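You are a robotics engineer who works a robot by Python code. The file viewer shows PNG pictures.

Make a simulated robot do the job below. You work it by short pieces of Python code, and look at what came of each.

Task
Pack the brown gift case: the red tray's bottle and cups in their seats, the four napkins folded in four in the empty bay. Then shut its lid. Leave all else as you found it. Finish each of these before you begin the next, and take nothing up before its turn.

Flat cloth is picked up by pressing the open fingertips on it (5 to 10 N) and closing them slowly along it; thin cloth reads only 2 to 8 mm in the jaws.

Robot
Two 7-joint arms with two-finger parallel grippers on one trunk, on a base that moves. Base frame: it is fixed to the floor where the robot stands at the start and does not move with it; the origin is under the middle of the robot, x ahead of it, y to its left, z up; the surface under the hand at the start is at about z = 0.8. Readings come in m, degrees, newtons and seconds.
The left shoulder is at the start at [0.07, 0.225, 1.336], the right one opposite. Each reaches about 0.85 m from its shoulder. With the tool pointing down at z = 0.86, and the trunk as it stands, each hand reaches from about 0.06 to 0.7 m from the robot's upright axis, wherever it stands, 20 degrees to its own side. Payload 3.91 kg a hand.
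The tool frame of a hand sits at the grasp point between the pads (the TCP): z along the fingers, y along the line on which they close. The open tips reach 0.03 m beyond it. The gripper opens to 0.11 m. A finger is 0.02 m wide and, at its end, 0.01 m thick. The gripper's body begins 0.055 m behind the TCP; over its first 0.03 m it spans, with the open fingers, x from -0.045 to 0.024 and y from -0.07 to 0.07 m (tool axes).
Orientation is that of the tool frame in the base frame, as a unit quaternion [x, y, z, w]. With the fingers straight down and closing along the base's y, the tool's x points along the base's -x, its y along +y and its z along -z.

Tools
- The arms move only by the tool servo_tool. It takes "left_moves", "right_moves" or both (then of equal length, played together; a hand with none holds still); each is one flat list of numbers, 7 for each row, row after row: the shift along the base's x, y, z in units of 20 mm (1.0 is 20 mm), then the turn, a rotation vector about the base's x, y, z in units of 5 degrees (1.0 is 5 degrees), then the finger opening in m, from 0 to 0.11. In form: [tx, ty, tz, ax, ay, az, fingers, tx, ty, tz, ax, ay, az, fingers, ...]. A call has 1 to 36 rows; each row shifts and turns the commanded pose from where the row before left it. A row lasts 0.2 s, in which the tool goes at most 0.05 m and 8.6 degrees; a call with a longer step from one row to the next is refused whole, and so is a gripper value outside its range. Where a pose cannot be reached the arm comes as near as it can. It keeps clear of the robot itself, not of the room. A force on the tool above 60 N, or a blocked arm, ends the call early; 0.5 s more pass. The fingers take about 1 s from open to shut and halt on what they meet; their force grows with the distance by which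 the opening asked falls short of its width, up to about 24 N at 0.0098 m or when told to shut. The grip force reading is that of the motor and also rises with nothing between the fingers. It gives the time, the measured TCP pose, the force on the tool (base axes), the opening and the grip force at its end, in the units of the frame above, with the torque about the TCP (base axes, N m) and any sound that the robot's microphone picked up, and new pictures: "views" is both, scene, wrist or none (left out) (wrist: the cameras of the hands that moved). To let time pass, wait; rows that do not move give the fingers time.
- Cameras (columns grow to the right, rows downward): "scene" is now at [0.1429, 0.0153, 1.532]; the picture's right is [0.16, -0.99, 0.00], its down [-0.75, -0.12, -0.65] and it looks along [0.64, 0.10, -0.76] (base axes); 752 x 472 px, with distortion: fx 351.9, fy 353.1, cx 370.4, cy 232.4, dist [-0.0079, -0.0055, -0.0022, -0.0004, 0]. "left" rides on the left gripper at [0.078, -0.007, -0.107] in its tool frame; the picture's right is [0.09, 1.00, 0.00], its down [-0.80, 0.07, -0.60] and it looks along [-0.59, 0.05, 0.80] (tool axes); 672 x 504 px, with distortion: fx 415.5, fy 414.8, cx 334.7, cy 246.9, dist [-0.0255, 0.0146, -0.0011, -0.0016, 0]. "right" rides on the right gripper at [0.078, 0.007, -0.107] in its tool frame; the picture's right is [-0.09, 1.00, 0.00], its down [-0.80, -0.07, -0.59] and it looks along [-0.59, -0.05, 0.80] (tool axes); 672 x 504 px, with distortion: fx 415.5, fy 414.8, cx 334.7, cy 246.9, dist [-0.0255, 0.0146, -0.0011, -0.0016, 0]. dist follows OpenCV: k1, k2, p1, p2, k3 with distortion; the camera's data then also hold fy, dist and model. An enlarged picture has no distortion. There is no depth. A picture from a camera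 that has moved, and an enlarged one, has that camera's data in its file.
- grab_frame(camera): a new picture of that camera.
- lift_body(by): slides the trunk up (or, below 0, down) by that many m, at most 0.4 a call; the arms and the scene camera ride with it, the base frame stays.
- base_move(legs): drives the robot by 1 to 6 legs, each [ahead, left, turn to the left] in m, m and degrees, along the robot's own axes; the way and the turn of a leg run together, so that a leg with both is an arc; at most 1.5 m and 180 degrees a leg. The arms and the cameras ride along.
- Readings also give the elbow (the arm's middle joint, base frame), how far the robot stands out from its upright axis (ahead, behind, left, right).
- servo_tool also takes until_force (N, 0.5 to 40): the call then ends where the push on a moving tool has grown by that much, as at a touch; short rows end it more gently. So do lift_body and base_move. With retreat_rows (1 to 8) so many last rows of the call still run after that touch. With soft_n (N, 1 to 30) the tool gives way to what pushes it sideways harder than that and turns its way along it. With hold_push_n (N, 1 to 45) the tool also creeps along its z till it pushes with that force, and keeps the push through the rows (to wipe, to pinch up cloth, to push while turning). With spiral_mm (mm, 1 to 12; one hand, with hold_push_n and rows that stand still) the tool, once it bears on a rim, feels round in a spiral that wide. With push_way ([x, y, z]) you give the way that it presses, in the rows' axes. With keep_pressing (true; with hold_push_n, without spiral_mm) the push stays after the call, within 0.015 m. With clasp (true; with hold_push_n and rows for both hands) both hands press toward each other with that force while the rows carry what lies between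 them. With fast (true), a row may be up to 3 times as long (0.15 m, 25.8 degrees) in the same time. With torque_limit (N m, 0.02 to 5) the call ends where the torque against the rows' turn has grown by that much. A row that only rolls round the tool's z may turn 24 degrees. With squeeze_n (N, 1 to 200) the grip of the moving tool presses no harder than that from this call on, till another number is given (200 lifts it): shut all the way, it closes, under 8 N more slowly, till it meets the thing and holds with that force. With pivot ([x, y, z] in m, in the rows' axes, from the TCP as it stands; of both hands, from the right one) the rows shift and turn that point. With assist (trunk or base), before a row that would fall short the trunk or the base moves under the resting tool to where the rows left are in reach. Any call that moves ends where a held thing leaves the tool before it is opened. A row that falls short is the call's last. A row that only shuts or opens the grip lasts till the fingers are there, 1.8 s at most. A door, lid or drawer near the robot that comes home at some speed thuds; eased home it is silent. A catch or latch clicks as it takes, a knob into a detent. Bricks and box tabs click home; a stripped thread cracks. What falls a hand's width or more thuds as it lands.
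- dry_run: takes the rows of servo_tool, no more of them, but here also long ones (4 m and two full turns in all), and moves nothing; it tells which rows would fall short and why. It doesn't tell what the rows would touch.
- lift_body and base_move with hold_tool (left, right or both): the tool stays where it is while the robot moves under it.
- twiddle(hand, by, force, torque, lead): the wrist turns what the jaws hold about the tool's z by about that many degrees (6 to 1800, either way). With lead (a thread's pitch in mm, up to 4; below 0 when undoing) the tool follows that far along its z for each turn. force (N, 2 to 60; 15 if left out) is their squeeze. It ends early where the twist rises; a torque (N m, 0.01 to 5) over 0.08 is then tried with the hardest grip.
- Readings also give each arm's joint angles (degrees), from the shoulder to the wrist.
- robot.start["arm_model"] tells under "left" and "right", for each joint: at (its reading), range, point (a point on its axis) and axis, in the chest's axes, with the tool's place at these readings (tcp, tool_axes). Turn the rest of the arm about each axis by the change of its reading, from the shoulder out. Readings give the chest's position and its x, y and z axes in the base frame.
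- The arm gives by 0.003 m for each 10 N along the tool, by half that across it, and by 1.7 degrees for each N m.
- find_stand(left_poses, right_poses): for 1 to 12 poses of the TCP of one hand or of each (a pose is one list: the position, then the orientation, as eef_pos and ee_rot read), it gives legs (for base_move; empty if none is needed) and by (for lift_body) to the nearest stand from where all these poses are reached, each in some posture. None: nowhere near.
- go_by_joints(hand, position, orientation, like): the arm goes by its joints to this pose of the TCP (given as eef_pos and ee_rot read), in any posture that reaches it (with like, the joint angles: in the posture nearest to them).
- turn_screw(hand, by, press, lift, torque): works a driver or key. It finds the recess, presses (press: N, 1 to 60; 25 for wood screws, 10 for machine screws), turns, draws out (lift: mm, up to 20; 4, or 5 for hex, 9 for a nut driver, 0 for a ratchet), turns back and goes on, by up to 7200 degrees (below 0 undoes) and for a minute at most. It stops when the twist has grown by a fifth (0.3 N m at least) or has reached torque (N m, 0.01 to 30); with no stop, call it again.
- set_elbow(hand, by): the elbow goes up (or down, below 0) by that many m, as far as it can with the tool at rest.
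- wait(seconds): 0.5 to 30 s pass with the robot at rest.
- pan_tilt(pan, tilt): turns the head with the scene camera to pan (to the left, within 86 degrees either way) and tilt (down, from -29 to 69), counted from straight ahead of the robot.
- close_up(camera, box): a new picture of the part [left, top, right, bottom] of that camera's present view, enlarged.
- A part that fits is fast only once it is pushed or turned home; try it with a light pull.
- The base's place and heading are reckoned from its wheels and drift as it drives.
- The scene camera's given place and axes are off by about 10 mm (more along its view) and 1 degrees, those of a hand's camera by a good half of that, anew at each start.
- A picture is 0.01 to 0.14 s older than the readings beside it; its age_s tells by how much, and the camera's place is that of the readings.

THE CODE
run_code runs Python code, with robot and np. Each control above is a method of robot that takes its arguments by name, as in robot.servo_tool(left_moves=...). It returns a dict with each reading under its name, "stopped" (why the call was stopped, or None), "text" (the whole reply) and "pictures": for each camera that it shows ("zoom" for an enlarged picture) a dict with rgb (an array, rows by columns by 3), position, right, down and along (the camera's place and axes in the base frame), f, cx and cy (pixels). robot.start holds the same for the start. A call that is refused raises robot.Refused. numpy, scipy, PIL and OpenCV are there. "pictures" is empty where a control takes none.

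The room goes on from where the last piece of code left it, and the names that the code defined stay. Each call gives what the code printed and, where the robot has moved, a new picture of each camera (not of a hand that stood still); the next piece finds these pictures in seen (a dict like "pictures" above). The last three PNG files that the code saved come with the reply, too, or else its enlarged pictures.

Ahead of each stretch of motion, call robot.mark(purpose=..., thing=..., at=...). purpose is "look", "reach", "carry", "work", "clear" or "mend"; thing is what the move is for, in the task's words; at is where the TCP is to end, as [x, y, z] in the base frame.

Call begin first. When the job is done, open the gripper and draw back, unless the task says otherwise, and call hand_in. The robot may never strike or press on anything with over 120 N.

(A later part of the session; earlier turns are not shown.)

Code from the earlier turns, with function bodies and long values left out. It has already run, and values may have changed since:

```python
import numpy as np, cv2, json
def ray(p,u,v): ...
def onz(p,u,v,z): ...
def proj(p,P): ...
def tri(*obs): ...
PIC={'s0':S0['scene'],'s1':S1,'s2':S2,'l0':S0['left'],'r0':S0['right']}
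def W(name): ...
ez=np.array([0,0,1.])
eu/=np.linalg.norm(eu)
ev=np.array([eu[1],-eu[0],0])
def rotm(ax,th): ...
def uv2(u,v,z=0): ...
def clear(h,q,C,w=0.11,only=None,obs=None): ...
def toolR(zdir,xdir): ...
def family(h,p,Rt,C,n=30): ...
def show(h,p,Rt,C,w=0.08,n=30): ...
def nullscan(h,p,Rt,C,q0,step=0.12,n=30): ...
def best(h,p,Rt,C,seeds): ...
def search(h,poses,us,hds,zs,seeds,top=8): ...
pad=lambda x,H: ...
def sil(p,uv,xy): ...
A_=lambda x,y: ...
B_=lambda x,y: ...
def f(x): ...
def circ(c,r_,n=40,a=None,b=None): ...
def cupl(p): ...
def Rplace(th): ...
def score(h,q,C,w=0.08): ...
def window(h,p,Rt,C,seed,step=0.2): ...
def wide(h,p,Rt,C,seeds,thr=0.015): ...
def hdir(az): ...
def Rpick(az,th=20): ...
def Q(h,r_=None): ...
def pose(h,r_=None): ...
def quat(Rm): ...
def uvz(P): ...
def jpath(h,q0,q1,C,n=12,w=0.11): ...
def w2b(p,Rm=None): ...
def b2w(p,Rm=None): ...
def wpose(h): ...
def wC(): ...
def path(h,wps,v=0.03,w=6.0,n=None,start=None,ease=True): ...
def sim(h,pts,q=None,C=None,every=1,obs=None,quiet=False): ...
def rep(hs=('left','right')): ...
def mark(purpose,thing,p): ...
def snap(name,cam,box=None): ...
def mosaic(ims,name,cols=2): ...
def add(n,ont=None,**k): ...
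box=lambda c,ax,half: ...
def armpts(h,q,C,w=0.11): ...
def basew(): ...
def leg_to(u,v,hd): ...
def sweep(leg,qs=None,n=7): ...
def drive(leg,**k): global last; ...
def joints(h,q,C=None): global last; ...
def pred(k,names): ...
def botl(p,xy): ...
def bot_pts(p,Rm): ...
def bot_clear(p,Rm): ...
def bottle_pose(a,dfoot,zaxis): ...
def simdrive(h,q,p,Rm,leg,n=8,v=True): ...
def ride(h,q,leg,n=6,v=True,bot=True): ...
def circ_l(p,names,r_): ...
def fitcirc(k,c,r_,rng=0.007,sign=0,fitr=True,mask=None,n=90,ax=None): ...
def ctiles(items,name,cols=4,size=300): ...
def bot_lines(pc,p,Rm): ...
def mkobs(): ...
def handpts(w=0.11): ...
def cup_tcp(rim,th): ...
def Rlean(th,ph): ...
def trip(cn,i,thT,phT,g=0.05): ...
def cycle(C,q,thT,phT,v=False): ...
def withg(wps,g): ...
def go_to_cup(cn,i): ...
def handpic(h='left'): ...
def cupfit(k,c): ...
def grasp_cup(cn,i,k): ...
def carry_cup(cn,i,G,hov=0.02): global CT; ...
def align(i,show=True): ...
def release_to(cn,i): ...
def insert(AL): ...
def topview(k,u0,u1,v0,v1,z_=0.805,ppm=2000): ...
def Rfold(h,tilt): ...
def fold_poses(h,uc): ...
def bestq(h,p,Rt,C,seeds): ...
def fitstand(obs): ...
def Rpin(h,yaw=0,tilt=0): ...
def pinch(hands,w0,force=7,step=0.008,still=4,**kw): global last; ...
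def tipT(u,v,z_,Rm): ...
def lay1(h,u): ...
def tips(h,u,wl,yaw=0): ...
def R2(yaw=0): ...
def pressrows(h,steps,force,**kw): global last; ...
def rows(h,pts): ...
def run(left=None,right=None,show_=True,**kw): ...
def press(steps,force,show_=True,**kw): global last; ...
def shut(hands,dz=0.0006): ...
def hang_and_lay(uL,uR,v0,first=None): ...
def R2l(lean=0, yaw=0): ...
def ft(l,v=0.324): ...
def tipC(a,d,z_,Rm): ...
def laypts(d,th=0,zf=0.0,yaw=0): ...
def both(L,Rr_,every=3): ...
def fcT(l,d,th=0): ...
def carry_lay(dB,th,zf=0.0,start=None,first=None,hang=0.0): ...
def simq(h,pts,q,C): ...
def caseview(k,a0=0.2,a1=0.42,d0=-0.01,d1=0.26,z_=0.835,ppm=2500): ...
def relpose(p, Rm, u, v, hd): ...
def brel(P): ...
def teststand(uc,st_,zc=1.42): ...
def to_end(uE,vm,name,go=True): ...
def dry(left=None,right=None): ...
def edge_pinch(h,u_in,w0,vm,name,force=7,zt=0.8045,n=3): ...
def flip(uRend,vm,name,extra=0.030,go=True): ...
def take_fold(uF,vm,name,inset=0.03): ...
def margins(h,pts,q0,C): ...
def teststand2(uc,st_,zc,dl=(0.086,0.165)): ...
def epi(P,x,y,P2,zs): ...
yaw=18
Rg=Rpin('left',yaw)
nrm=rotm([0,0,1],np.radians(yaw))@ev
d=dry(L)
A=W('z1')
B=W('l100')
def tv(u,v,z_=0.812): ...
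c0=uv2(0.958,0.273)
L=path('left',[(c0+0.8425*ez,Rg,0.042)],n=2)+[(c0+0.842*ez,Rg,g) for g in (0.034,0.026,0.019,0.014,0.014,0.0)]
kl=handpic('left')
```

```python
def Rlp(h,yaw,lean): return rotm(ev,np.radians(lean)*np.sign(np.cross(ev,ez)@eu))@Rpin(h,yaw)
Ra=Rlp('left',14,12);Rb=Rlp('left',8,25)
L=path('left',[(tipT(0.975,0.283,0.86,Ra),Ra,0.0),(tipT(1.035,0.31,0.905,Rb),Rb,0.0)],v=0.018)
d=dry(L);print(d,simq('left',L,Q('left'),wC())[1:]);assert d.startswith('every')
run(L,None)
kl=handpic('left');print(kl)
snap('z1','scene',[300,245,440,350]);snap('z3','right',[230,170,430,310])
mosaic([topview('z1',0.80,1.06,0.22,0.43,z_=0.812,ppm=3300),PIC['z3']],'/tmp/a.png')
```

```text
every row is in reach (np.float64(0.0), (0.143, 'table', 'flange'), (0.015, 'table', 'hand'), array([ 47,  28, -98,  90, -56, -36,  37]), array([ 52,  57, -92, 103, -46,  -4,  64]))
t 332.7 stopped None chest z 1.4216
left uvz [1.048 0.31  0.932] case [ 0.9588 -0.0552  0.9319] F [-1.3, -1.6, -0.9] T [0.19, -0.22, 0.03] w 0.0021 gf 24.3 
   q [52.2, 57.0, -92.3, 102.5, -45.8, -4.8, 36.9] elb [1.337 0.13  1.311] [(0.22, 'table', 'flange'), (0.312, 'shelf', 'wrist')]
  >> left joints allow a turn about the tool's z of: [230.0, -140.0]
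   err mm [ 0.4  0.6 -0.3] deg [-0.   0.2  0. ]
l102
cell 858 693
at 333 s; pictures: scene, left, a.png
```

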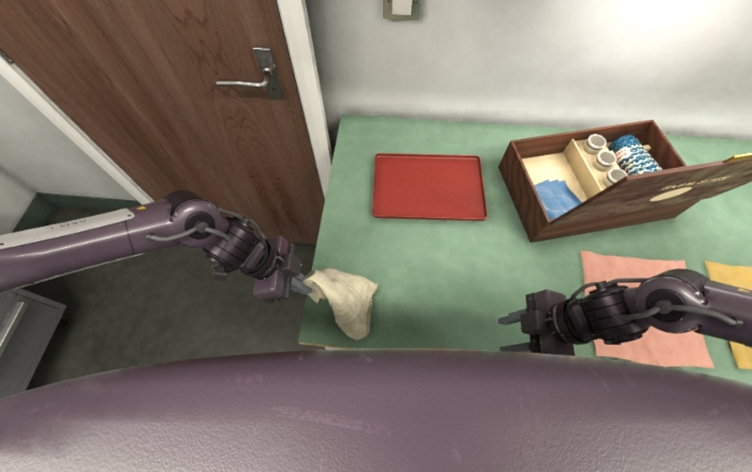

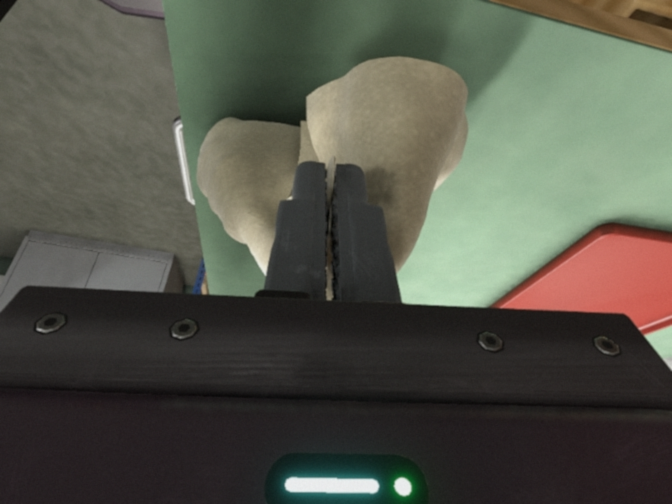

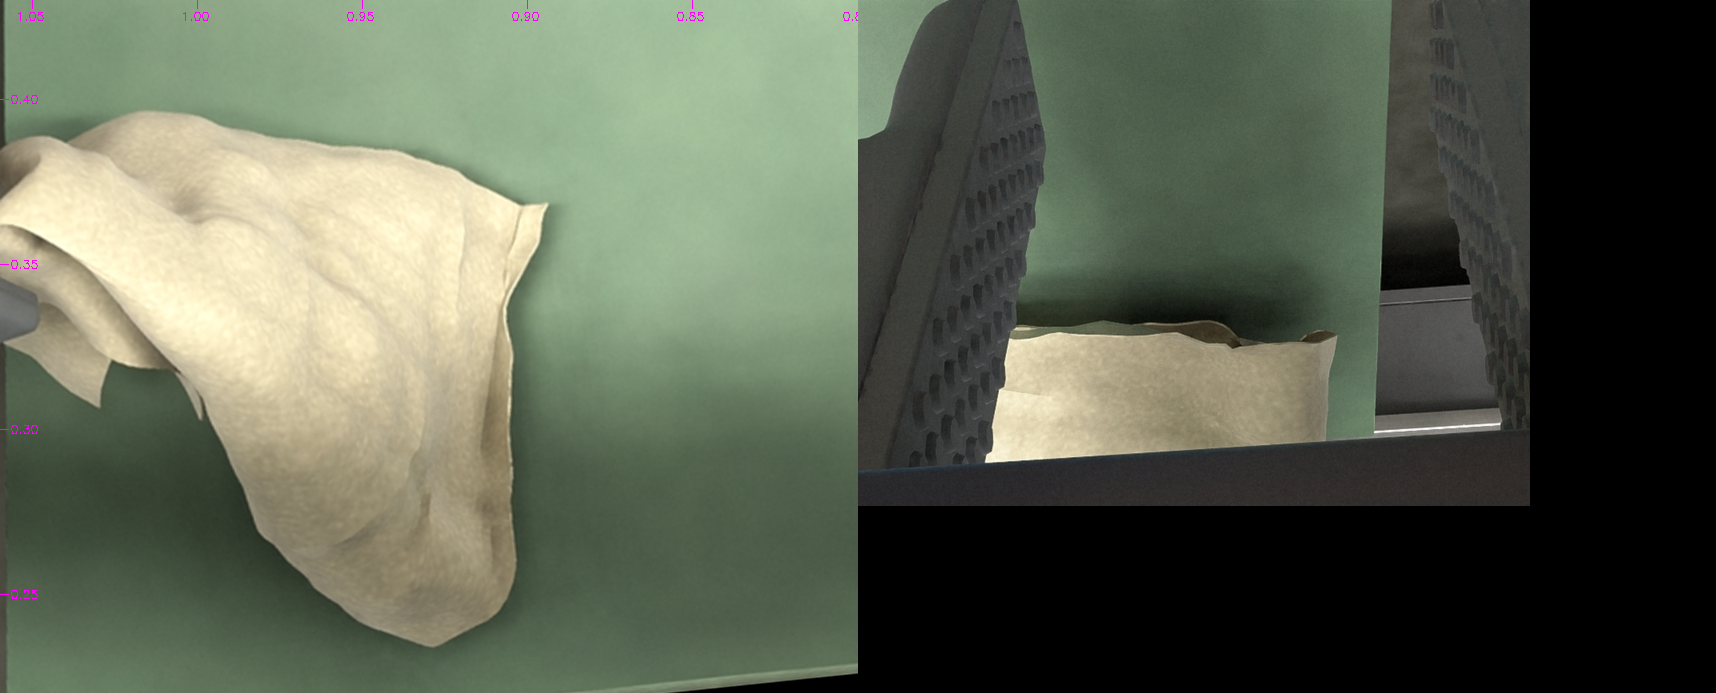

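```python
Rr0=Rlp('right',-25,-20)
print(uvz(Rr0.T))
Rr_=path('right',[(uv2(0.80,0.24,0.92),Rlp('right',-18,-22),0.04),(tipT(0.915,0.24,0.85,Rr0),Rr0,0.04)],v=0.035)
print(both(None,Rr_+[(tipT(0.945,0.245,0.81,Rr0),Rr0,0.04)],0));d=dry(None,Rr_);print(d,simq('right',Rr_,Q('right'),wC())[1:]);assert d.startswith('every')
mark('mend','cream napkin',Rr_[-1][0]);run(None,Rr_)
kr=handpic('right');print(kr)
```

```text
[[-0.852 -0.423 -0.31 ]
 [ 0.397 -0.906  0.145]
 [ 0.342 -0.    -0.94 ]]
0.08208396135332387
every row is in reach (np.float64(0.0), (0.161, 'lid', 'wrist'), (0.041, 'table', 'hand'), array([ 21,  28, -76,  97, -45, -43,  26]), array([ 24,  80, -73, 120, -33,  -8,  62]))
t 335.6 stopped None chest z 1.4208
right uvz [0.906 0.239 0.878] case [ 0.8411 -0.1618  0.8779] F [-0.2, 0.3, -0.1] T [0.02, -0.04, 0.01] w 0.0399 gf 0.0 
   q [24.6, 28.9, -77.5, 98.2, -43.3, -42.9, 62.5] elb [0.521 0.189 1.175] [(0.165, 'table', 'flange'), (0.218, 'lid', 'fore')]
  >> right joints allow a turn about the tool's z of: [210.0, -290.0]
   err mm [-0.   1.7 -0.3] deg [-0.  -0.2  0.1]
r103
at 336 s; pictures: scene, right
```

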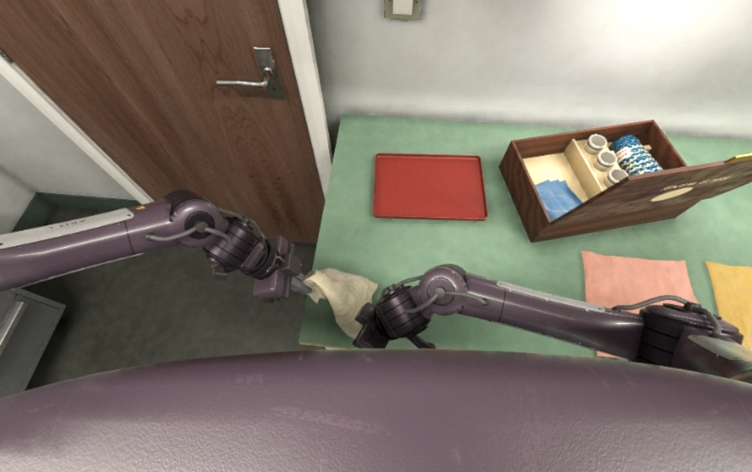

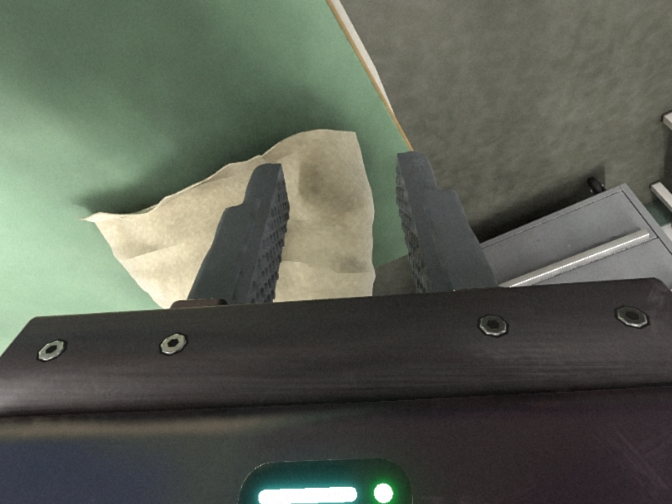

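```python
A=W('z1');B=W(kr)
X,r_=tri((A,*tv(0.928,0.2345)),(B,355,132));print('corner',uvz(X),r_)
X,r_=tri((A,*tv(0.894,0.368)),(B,81,219));print('farc',uvz(X),r_)
# fold silhouette: for scene points along it find the height at which they land on the right camera's silhouette
sil=np.array([(355,132),(365,170),(373,205),(372,250),(375,275)])
for u,v in [(0.94,0.2385),(0.95,0.2435),(0.963,0.253),(0.981,0.270)]:
    o,d=ray(A,*tv(u,v))
    print([(z_,tuple(uvz(o+d*(z_-o[2])/d[2])[:2]),tuple(proj(B,o+d*(z_-o[2])/d[2])[0].round().astype(int))) for z_ in (0.805,0.82,0.835,0.85)])
snap('z3','right',[230,100,430,300]);mosaic([PIC['z3']],'/tmp/a.png',cols=1)
```

```text
corner [0.928 0.233 0.817] [0.001, 0.001]
farc [0.895 0.367 0.812] [0.0017, 0.0017]
[(0.805, (np.float64(0.941), np.float64(0.24)), (np.int64(347), np.int64(143))), (0.82, (np.float64(0.939), np.float64(0.237)), (np.int64(358), np.int64(160))), (0.835, (np.float64(0.938), np.float64(0.234)), (np.int64(369), np.int64(179))), (0.85, (np.float64(0.937), np.float64(0.231)), (np.int64(382), np.int64(200)))]
[(0.805, (np.float64(0.951), np.float64(0.245)), (np.int64(348), np.int64(160))), (0.82, (np.float64(0.949), np.float64(0.242)), (np.int64(358), np.int64(177))), (0.835, (np.float64(0.948), np.float64(0.239)), (np.int64(368), np.int64(196))), (0.85, (np.float64(0.946), np.float64(0.236)), (np.int64(381), np.int64(217)))]
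[(0.805, (np.float64(0.964), np.float64(0.254)), (np.int64(343), np.int64(183))), (0.82, (np.float64(0.962), np.float64(0.251)), (np.int64(352), np.int64(200))), (0.835, (np.float64(0.96), np.float64(0.248)), (np.int64(362), np.int64(218))), (0.85, (np.float64(0.959), np.float64(0.245)), (np.int64(373), np.int64(239)))]
[(0.805, (np.float64(0.982), np.float64(0.272)), (np.int64(332), np.int64(214))), (0.82, (np.float64(0.98), np.float64(0.268)), (np.int64(340), np.int64(230))), (0.835, (np.float64(0.978), np.float64(0.265)), (np.int64(349), np.int64(248))), (0.85, (np.float64(0.976), np.float64(0.261)), (np.int64(358), np.int64(268)))]
cell 672 506
at 336 s; pictures: a.png
```

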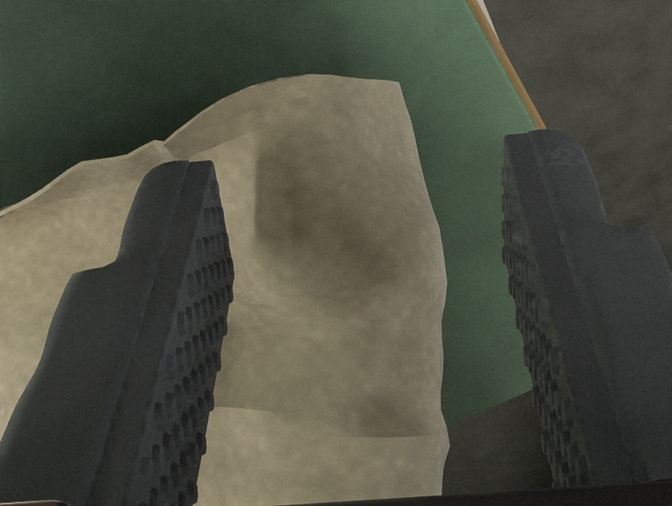

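```python
Rg=Rlp('right',-25,-15);nrm=rotm([0,0,1],np.radians(-25))@ev
c0=uv2(0.9415,0.238)
def tp(c,z_,Rm): return c+z_*ez-0.03*Rm[:,2]
P=path('right',[(tp(c0-0.004*eu,0.84,Rg),Rg,0.04),(tp(c0,0.8115,Rg),Rg,0.04)],v=0.015)
P+=[(tp(c0+s*nrm,0.811,Rg),Rg,g) for s,g in [(0.003,0.033),(0.006,0.026),(0.009,0.02),(0.012,0.014),(0.012,0.014),(0.012,0.0)]]
print(both(None,P,0));d=dry(None,P);print(d);assert d.startswith('every')
run(None,P)
kr=handpic('right');print(kr)
snap('z3','right',[200,80,460,300]);snap('z1','scene',[300,245,440,350]);mosaic([PIC['z3'],PIC['z1']],'/tmp/a.png')
```

```text
0.08074711008596105
every row is in reach
t 339.6 stopped None chest z 1.4207
right uvz [0.927 0.249 0.84 ] case [ 0.8583 -0.1468  0.8399] F [0.2, -0.4, -0.5] T [0.14, 0.12, -0.03] w 0.0021 gf 24.0 
   q [25.6, 20.0, -78.8, 85.6, -43.4, -44.6, 61.2] elb [0.564 0.196 1.162] [(0.131, 'table', 'flange'), (0.217, 'lid', 'upper')]
  >> left_mean force: [-1.57, -1.67, -0.97]
  >> right_mean force: [0.02, -0.55, -0.3]
  >> right joints allow a turn about the tool's z of: [210.0, -290.0]
   err mm [-0.4 -1.8 -0.1] deg [ 0.3  0.  -0.3]
r104
cell 752 506
at 340 s; pictures: scene, right, a.png
```

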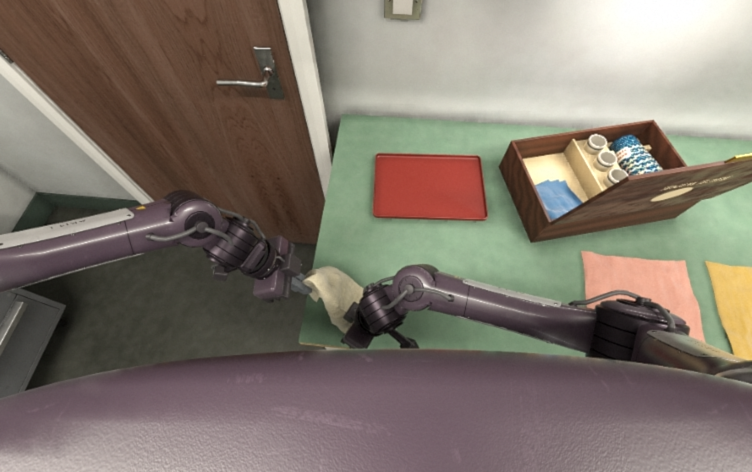

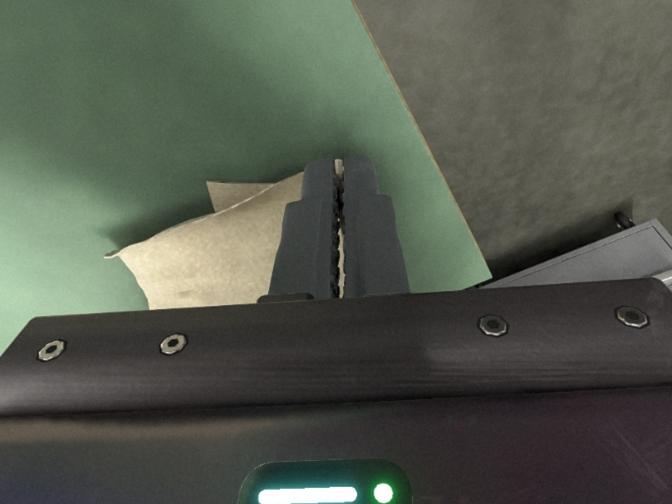

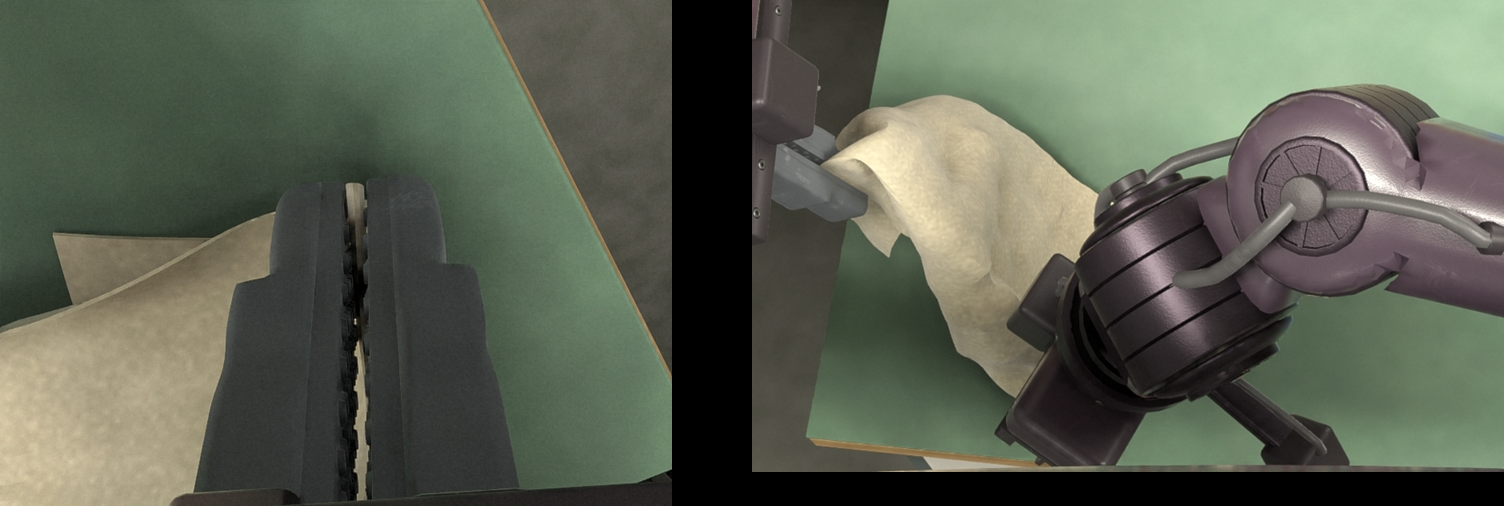

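```python
Ra=Rlp('right',-12,-10)
Rr_=path('right',[(tipT(0.89,0.275,0.875,Ra),Ra,0.0)]+tips('right',0.81,[(0.36,0.935,15)])+tips('right',0.78,[(0.42,0.94,25)]),n=18)
Ra=Rlp('left',4,14)
L=path('left',[(tipT(1.035,0.33,0.935,Ra),Ra,0.0)]+tips('left',1.01,[(0.38,0.94,15)])+tips('left',0.992,[(0.42,0.94,25)]),n=18)
tp_=lambda w:w[0]+0.03*w[1][:,2]
print([round(float(np.linalg.norm(tp_(a)-tp_(b))),3) for a,b in zip(L,Rr_)])
print(both(L,Rr_,0));d=dry(L,Rr_);print(d,simq('left',L,Q('left'),wC())[1:],simq('right',Rr_,Q('right'),wC())[1:]);assert d.startswith('every')
assert max(np.linalg.norm(tp_(a)-tp_(b)) for a,b in zip(L,Rr_))<0.216
run(L,Rr_)
kl=handpic('left');kr=handpic('right');snap('z1','scene',[290,200,470,350]);mosaic([PIC['z1']],'/tmp/a.png',cols=1)
```

```text
[0.153, 0.155, 0.158, 0.161, 0.164, 0.167, 0.171, 0.174, 0.179, 0.183, 0.188, 0.194, 0.199, 0.204, 0.207, 0.209, 0.211, 0.212]
0.0879635181606796
every row is in reach (np.float64(0.0), (0.223, 'table', 'flange'), (0.102, 'table', 'hand'), array([ 53,  37, -98, 102, -62, -47,  38]), array([ 62,  56, -92, 106, -47,  -5,  51])) (np.float64(0.0), (0.136, 'table', 'flange'), (0.011, 'table', 'hand'), array([ 26,  20, -78,  86, -80, -59,  48]), array([ 44,  40, -73, 106, -46, -45,  70]))
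t 344.3 stopped None chest z 1.4214
left uvz [0.991 0.407 0.967] case [0.8777 0.0226 0.9671] F [-1.4, -2.8, -1.3] T [0.36, -0.18, 0.1] w 0.0024 gf 24.2 
   q [62.1, 37.1, -98.5, 103.7, -49.9, -47.2, 45.4] elb [1.27  0.216 1.301] [(0.251, 'table', 'flange'), (0.258, 'shelf', 'wrist')]
right uvz [0.78  0.407 0.967] case [ 0.6743 -0.0346  0.9673] F [0.0, 0.1, 0.9] T [-0.03, 0.22, -0.1] w 0.0021 gf 24.0 
   q [52.5, 39.5, -88.5, 106.6, -58.5, -56.4, 56.3] elb [0.481 0.27  1.273] [(0.156, 'lid', 'fore'), (0.226, 'tab', 'upper')]
  >> left joints allow a turn about the tool's z of: [250.0, -290.0]
  >> right joints allow a turn about the tool's z of: [290.0, -270.0]
   err mm [-0.6 -0.5 -0.1] deg [0.  0.1 0.2]
   err mm [-0.4  0.2  0.1] deg [-0.1 -0.  -0.2]
cell 752 472
at 345 s; pictures: scene, right, left, a.png
```

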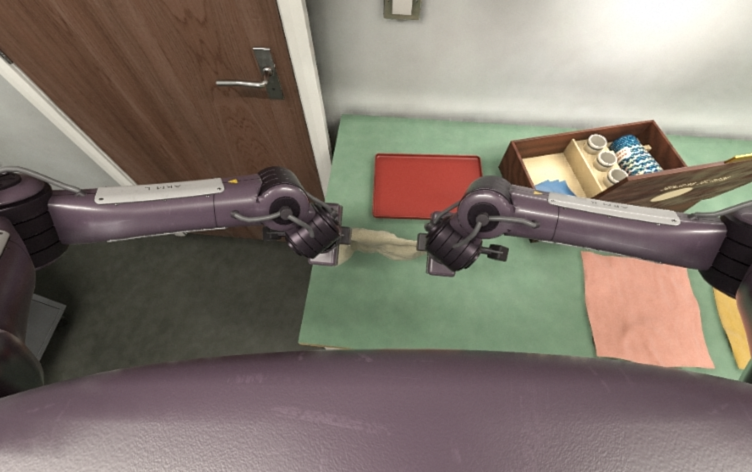

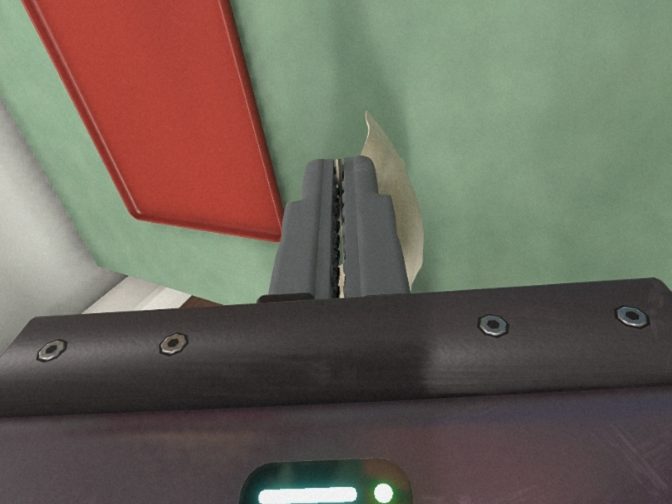

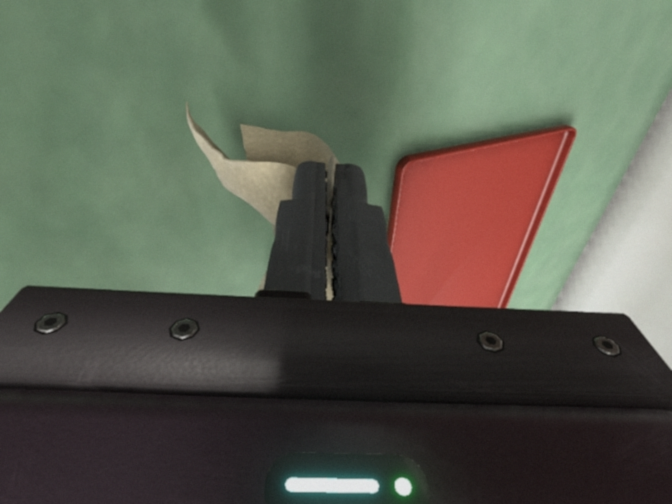

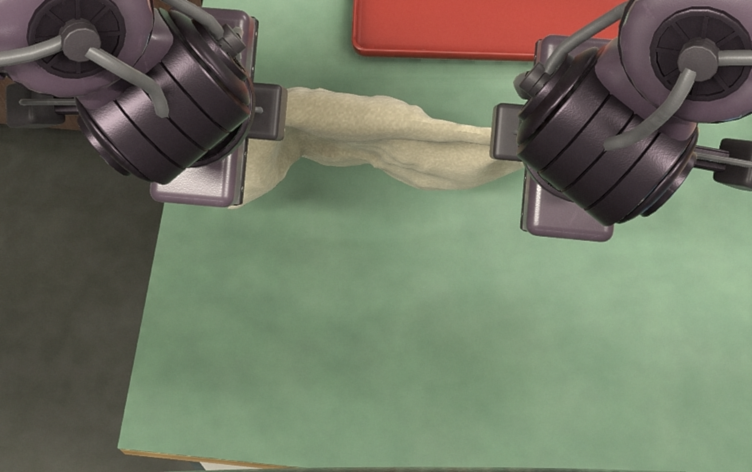

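```python
L=path('left',tips('left',0.997,[(0.47,0.935,15)]),n=7);Rr_=path('right',tips('right',0.775,[(0.47,0.935,15)]),n=7)
d=dry(L,Rr_);print(d,simq('left',L,Q('left'),wC())[1:],simq('right',Rr_,Q('right'),wC())[1:]);assert d.startswith('every')
run(L,Rr_)
kl=handpic('left');kr=handpic('right');snap('z1','scene',[290,180,470,330]);snap('z2','left',[150,60,450,300]);snap('z3','right',[220,60,520,300]);mosaic([PIC['z1'],PIC['z2'],PIC['z3']],'/tmp/a.png')
```

```text
every row is in reach (np.float64(0.0), (0.179, 'shelf', 'wrist'), (0.13, 'table', 'hand'), array([ 62,  29, -98,  85, -60, -45,  42]), array([ 65,  36, -93, 102, -51, -31,  45])) (np.float64(0.0), (0.136, 'lid', 'fore'), (0.13, 'table', 'hand'), array([ 53,  34, -88,  90, -66, -55,  51]), array([ 57,  39, -83, 105, -59, -39,  56]))
t 346.5 stopped None chest z 1.4214
left uvz [0.996 0.463 0.964] case [0.8669 0.0775 0.9636] F [-3.7, -4.9, -1.4] T [0.22, -0.32, 0.01] w 0.0024 gf 24.5 
   q [64.7, 28.8, -92.8, 85.5, -61.1, -31.6, 42.6] elb [1.235 0.246 1.304] [(0.18, 'shelf', 'wrist'), (0.255, 'table', 'flange')]
right uvz [0.776 0.463 0.964] case [0.6555 0.0179 0.9642] F [2.6, 3.7, -0.6] T [-0.1, 0.29, 0.01] w 0.0021 gf 23.9 
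   q [56.0, 34.7, -82.4, 91.4, -66.4, -40.0, 51.3] elb [0.503 0.289 1.28 ] [(0.136, 'lid', 'fore'), (0.173, 'shelf', 'wrist')]
  >> left joints allow a turn about the tool's z of: [240.0, -290.0]
  >> right joints allow a turn about the tool's z of: [300.0, -250.0]
   err mm [ 0.  -1.3 -0.4] deg [ 0.3  0.1 -0.5]
   err mm [0.7 0.9 0.2] deg [ 0.2 -0.   0.2]
cell 752 506
at 347 s; pictures: scene, right, left, a.png
```

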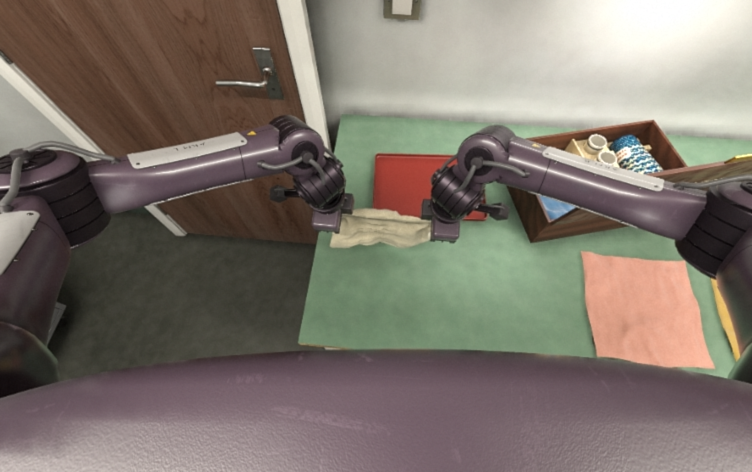

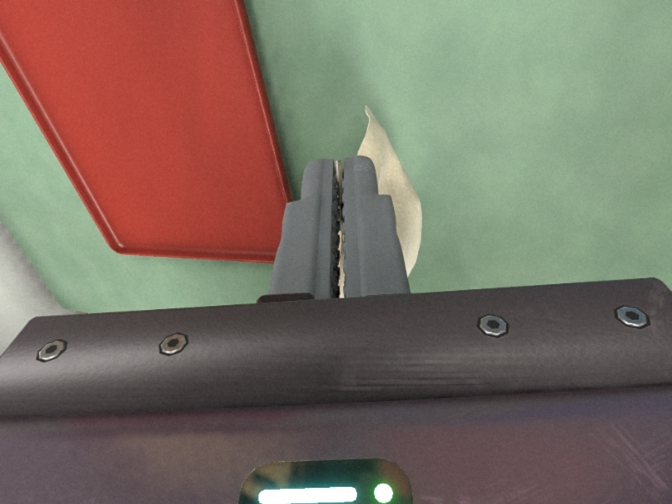

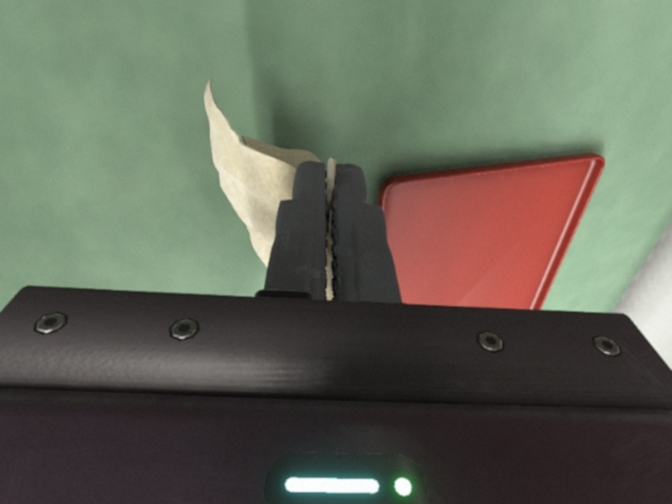

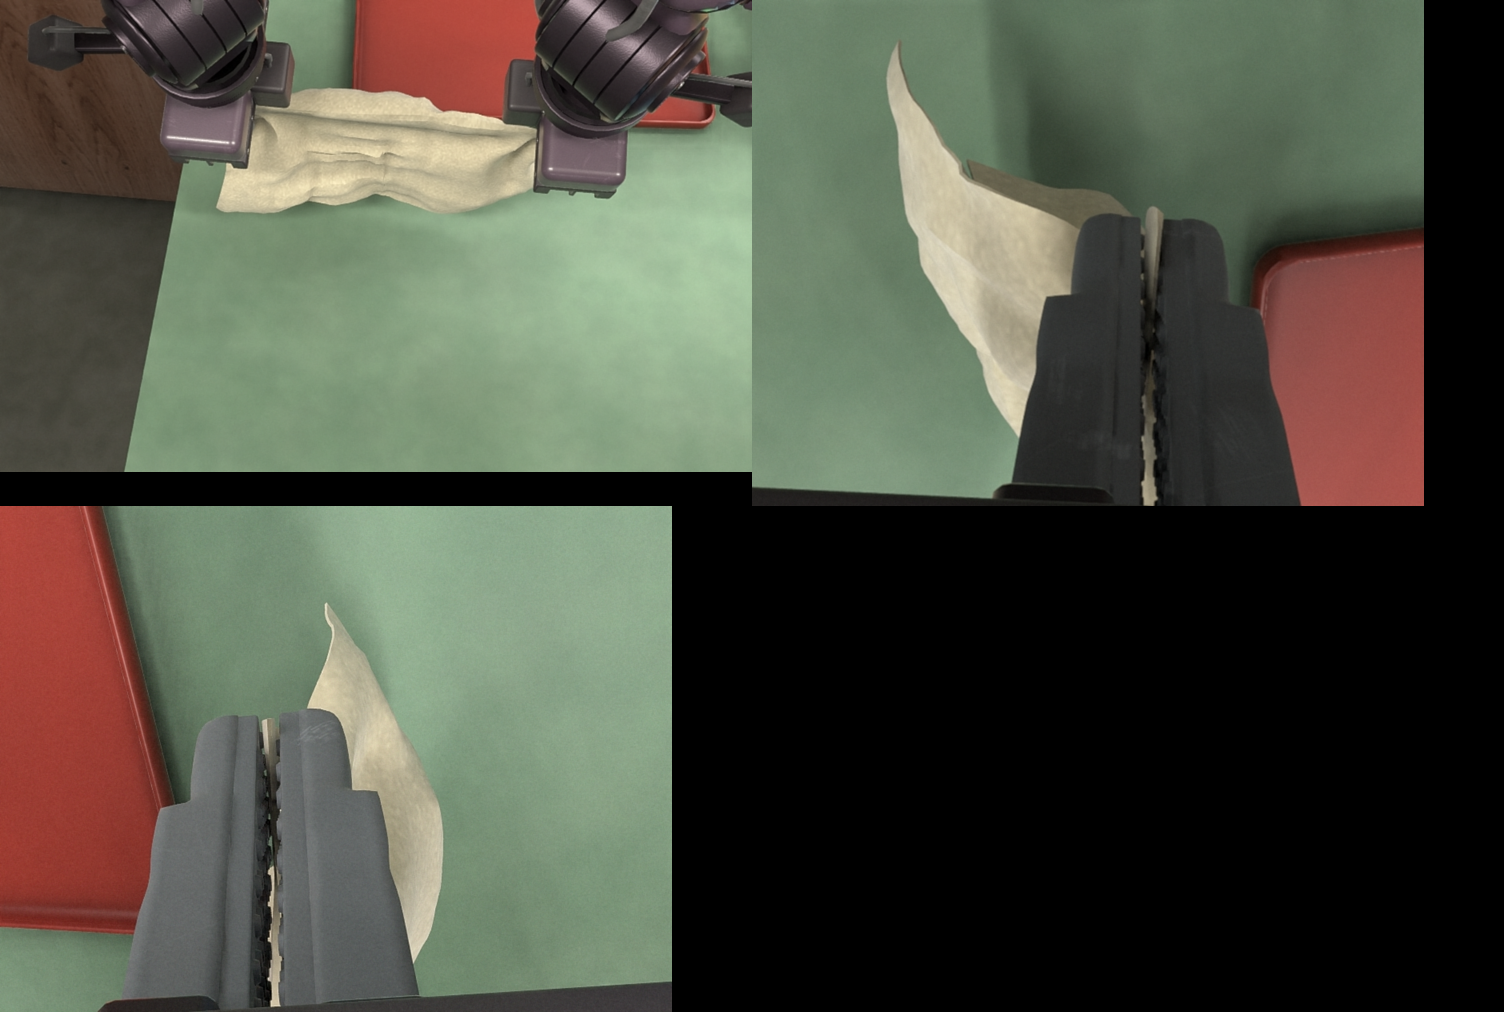

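```python
A,B,Cc=W('z1'),W('z2'),W('z3')
X,r_=tri((A,217,208),(B,148,42));print('near-left',uvz(X),r_)
print('far-left',[uvz(onz(B,217,162,z_)) for z_ in (0.82,0.84,0.86)])
print('right',[uvz(onz(Cc,326,97,z_)) for z_ in (0.81,0.83,0.85)])
print('near edge',[[uvz(onz(A,x,y,z_)) for z_ in (0.83,0.86)] for x,y in [(290,210),(380,196),(450,212),(530,190)]])
print('belly r',[uvz(onz(Cc,441,320,z_)) for z_ in (0.83,0.85,0.87)])
print('top',[[uvz(onz(A,x,y,z_)) for z_ in (0.83,0.96)] for x,y in [(330,90),(420,98),(480,116)]])
```

```text
near-left [1.015 0.432 0.862] [0.0, 0.0]
far-left [array([0.971, 0.448, 0.82 ]), array([0.979, 0.447, 0.84 ]), array([0.987, 0.445, 0.86 ])]
right [array([0.792, 0.489, 0.81 ]), array([0.785, 0.484, 0.83 ]), array([0.778, 0.48 , 0.85 ])]
near edge [[array([0.965, 0.45 , 0.83 ]), array([0.961, 0.436, 0.86 ])], [array([0.897, 0.469, 0.83 ]), array([0.895, 0.454, 0.86 ])], [array([0.841, 0.461, 0.83 ]), array([0.843, 0.446, 0.86 ])], [array([0.781, 0.485, 0.83 ]), array([0.784, 0.47 , 0.86 ])]]
belly r [array([0.856, 0.451, 0.83 ]), array([0.843, 0.449, 0.85 ]), array([0.831, 0.447, 0.87 ])]
top [[array([0.946, 0.561, 0.83 ]), array([0.933, 0.483, 0.96 ])], [array([0.872, 0.561, 0.83 ]), array([0.872, 0.482, 0.96 ])], [array([0.823, 0.548, 0.83 ]), array([0.831, 0.472, 0.96 ])]]
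at 347 s; pictures: none, as the robot has not moved
```

```python
def two(wl,uL,uR,n):
    return path('left',tips('left',uL,wl),n=n),path('right',tips('right',uR,wl),n=n)
L,Rr_=two([(0.33,0.94,12),(0.23,0.925,5),(0.205,0.902,0)],0.9955,0.7765,13)
d=dry(L,Rr_);print(d,simq('left',L,Q('left'),wC())[1:],simq('right',Rr_,Q('right'),wC())[1:]);assert d.startswith('every')
qL=simq('left',L,Q('left'),wC())[0];qR=simq('right',Rr_,Q('right'),wC())[0]
wl=[(0.25,0.885,-6),(0.31,0.853,-14),(0.372,0.82,-22)]
L2=path('left',tips('left',0.9955,wl),n=15,start=L[-1]);R2_=path('right',tips('right',0.7765,wl),n=15,start=Rr_[-1])
print(dry(L+L2,Rr_+R2_),simq('left',L2,qL,wC())[1:],simq('right',R2_,qR,wC())[1:])
```

```text
every row is in reach (np.float64(0.0), (0.183, 'shelf', 'wrist'), (0.098, 'table', 'hand'), array([  52,   29, -100,   86,  -70,  -43,   43]), array([ 64,  41, -93, 119, -61, -32,  67])) (np.float64(0.0), (0.137, 'lid', 'fore'), (0.098, 'table', 'hand'), array([ 41,  35, -90,  92, -81, -50,  52]), array([ 56,  38, -82, 119, -67, -40,  83]))
every row is in reach (np.float64(0.0), (0.132, 'table', 'flange'), (0.014, 'table', 'hand'), array([  52,    0, -101,   28,  -76,  -40,   25]), array([ 57,  40, -96, 115, -69,   3,  64])) (np.float64(0.0), (0.132, 'lid', 'fore'), (0.014, 'table', 'hand'), array([ 41,  13, -90,  44, -77, -47,  35]), array([ 52,  37, -84, 115, -75,  -9,  77]))
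at 347 s; pictures: scene
```

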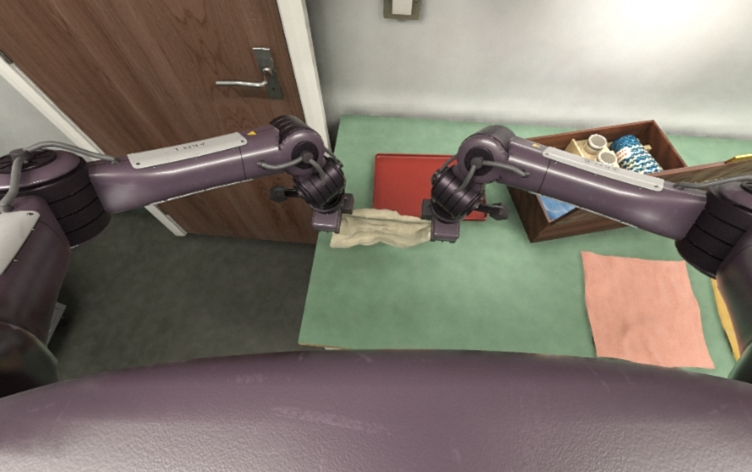

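```python
mark('mend','cream napkin',L2[-1][0])
run(L+L2,Rr_+R2_)
kl=handpic('left');kr=handpic('right');snap('z1','scene',[300,220,460,355]);print(kl,kr)
mosaic([topview(kl,0.90,1.05,0.22,0.45,ppm=2400),topview(kr,0.72,0.87,0.22,0.45,ppm=2400),topview('z1',0.73,1.04,0.22,0.45,ppm=2400)],'/tmp/a.png',cols=2)
```

```text
t 353.0 stopped None chest z 1.4213
left uvz [0.996 0.385 0.848] case [0.8881 0.0024 0.8475] F [-1.3, -2.8, 0.7] T [-0.08, 0.01, -0.04] w 0.0024 gf 23.7 
   q [57.2, 2.1, -100.3, 32.7, -75.5, 1.2, 26.8] elb [1.101 0.264 1.256] [(0.134, 'table', 'flange'), (0.232, 'shelf', 'fore')]
right uvz [0.776 0.383 0.847] case [ 0.6766 -0.0589  0.8473] F [0.1, 2.2, 1.7] T [-0.03, -0.27, 0.13] w 0.0021 gf 24.0 
   q [57.9, 13.9, -102.2, 51.3, -70.6, 2.6, 44.2] elb [0.608 0.312 1.261] [(0.134, 'table', 'flange'), (0.146, 'lid', 'fore')]
  >> left joints allow a turn about the tool's z of: [230.0, -160.0]
  >> right joints allow a turn about the tool's z of: [140.0, -240.0]
   err mm [ 1.5 -0.2 -0.3] deg [-0.3 -0.2  0.4]
   err mm [-0.6 -0.6 -0.5] deg [-0.2 -0.3 -0. ]
l109 r110
cell 744 552
at 353 s; pictures: scene, right, left, a.png
```

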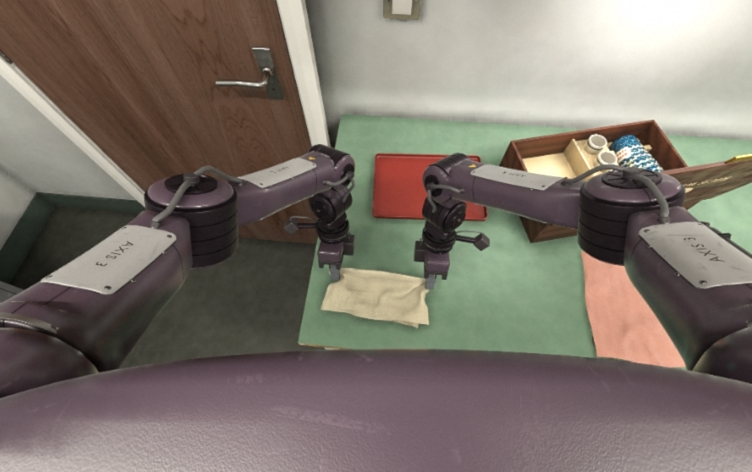

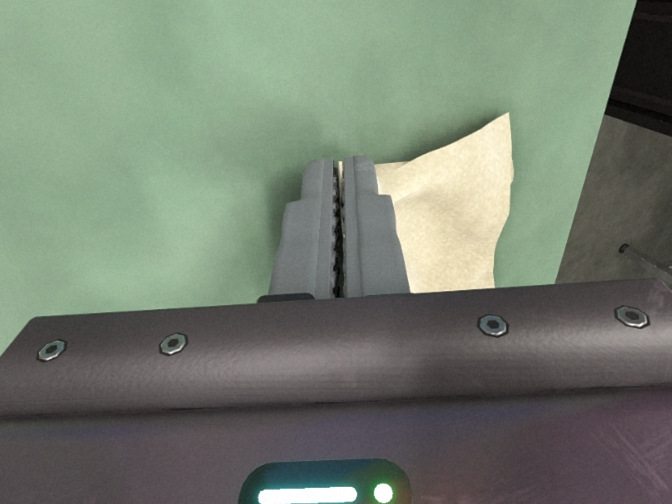

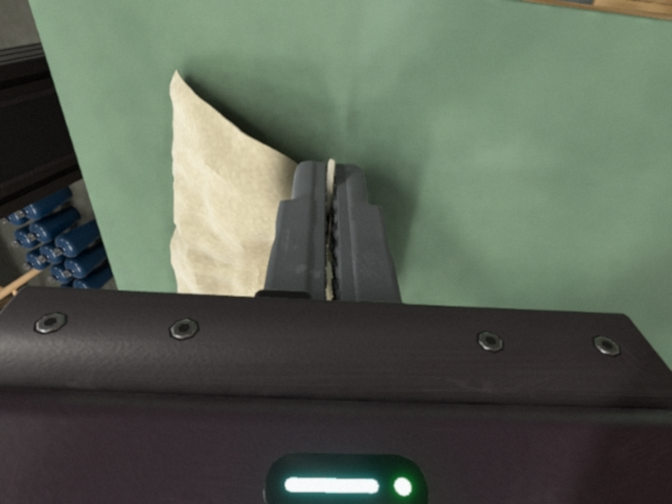

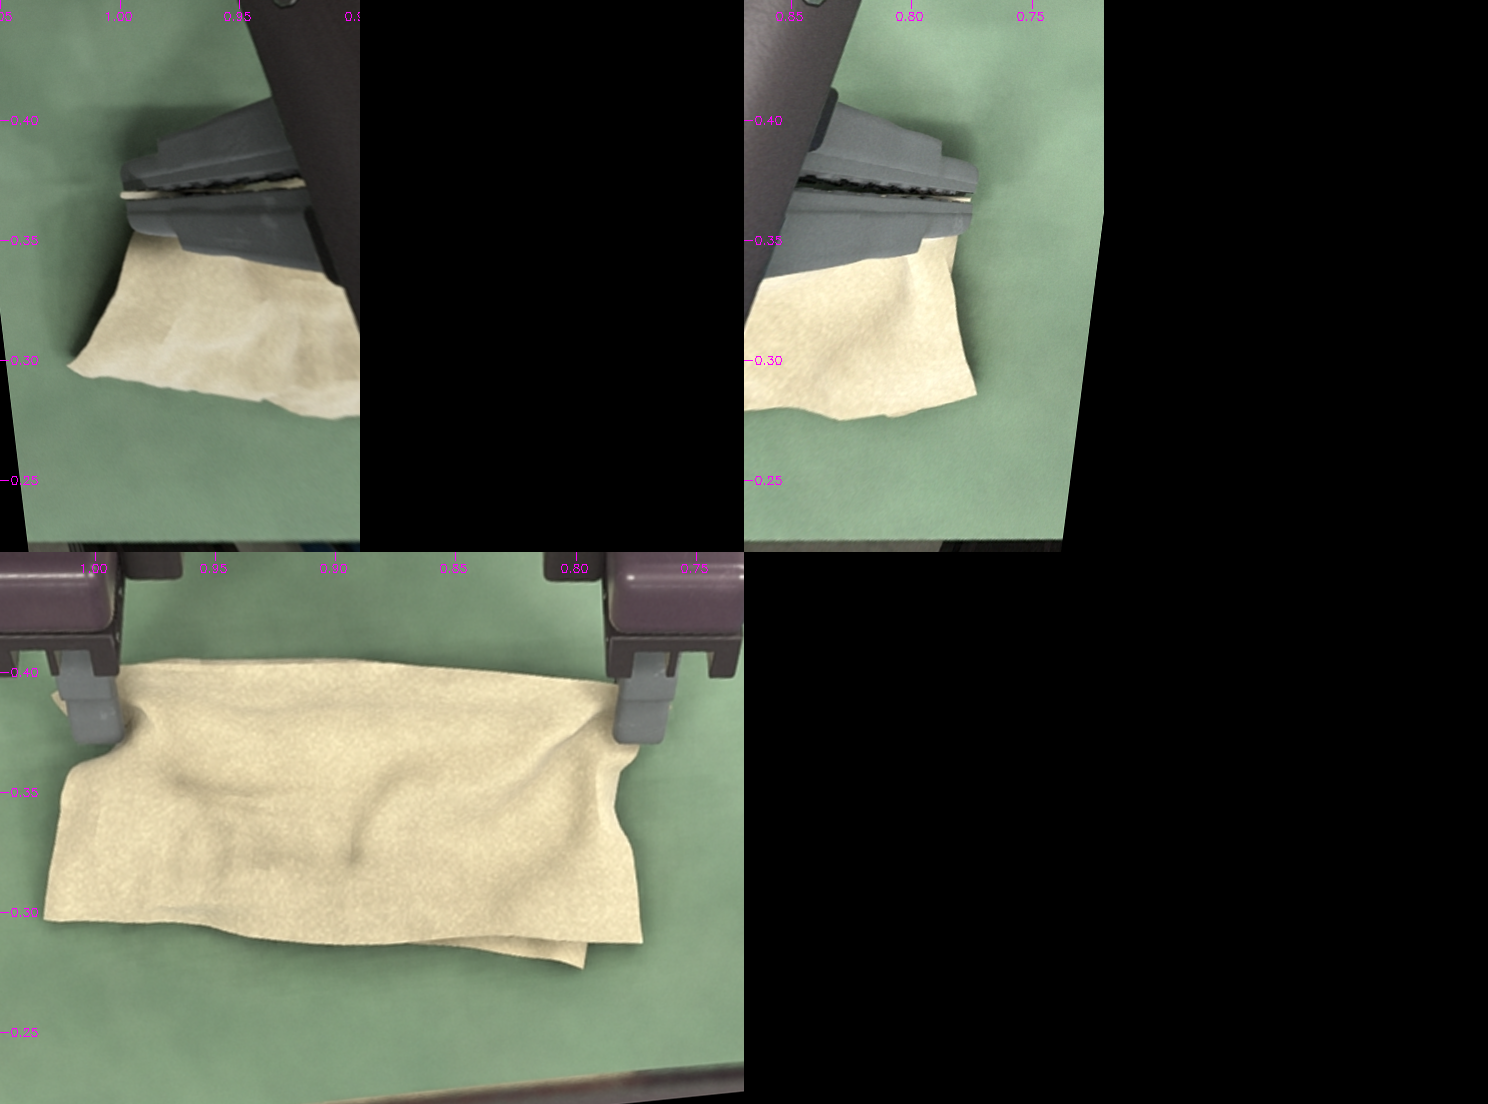

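```python
L,Rr_=two([(0.405,0.87,-8),(0.46,0.92,10),(0.51,0.925,25)],0.9955,0.7765,13)
d=dry(L,Rr_);print(d,simq('left',L,Q('left'),wC())[1:],simq('right',Rr_,Q('right'),wC())[1:]);assert d.startswith('every')
run(L,Rr_)
kl=handpic('left');kr=handpic('right');snap('z1','scene',[290,170,470,320]);snap('z2','left',[150,60,450,300]);snap('z3','right',[220,60,520,300]);mosaic([PIC['z1'],PIC['z2'],PIC['z3']],'/tmp/a.png')
```

```text
every row is in reach (np.float64(0.0), (0.14, 'table', 'flange'), (0.02, 'table', 'hand'), array([  58,    4, -100,   36,  -75,  -36,   28]), array([ 65,  29, -94,  83, -45,   0,  43])) (np.float64(0.0), (0.136, 'lid', 'fore'), (0.02, 'table', 'hand'), array([  59,   15, -104,   53,  -70,  -39,   45]), array([ 68,  32, -99,  89, -48,   1,  58]))
t 356.2 stopped None chest z 1.4219
left uvz [0.996 0.496 0.953] case [0.858  0.1096 0.9527] F [-1.6, -3.8, -1.5] T [0.31, -0.25, 0.23] w 0.0021 gf 23.3 
   q [65.4, 28.9, -98.6, 84.3, -46.2, -36.5, 37.3] elb [1.235 0.246 1.306] [(0.2, 'shelf', 'wrist'), (0.237, 'table', 'flange')]
right uvz [0.776 0.497 0.952] case [0.6461 0.0512 0.9516] F [0.5, 2.2, 1.4] T [-0.01, 0.06, -0.1] w 0.0021 gf 23.8 
   q [68.1, 32.9, -103.7, 90.0, -48.6, -39.6, 53.5] elb [0.514 0.315 1.32 ] [(0.143, 'lid', 'fore'), (0.191, 'shelf', 'wrist')]
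  >> left joints allow a turn about the tool's z of: [240.0, -280.0]
  >> right joints allow a turn about the tool's z of: [280.0, -250.0]
   err mm [-1.   0.9  0.5] deg [ 0.2  0.1 -0. ]
   err mm [-0.3 -0.3 -0.6] deg [-0.1  0.1 -0.1]
cell 752 506
at 356 s; pictures: scene, right, left, a.png
```

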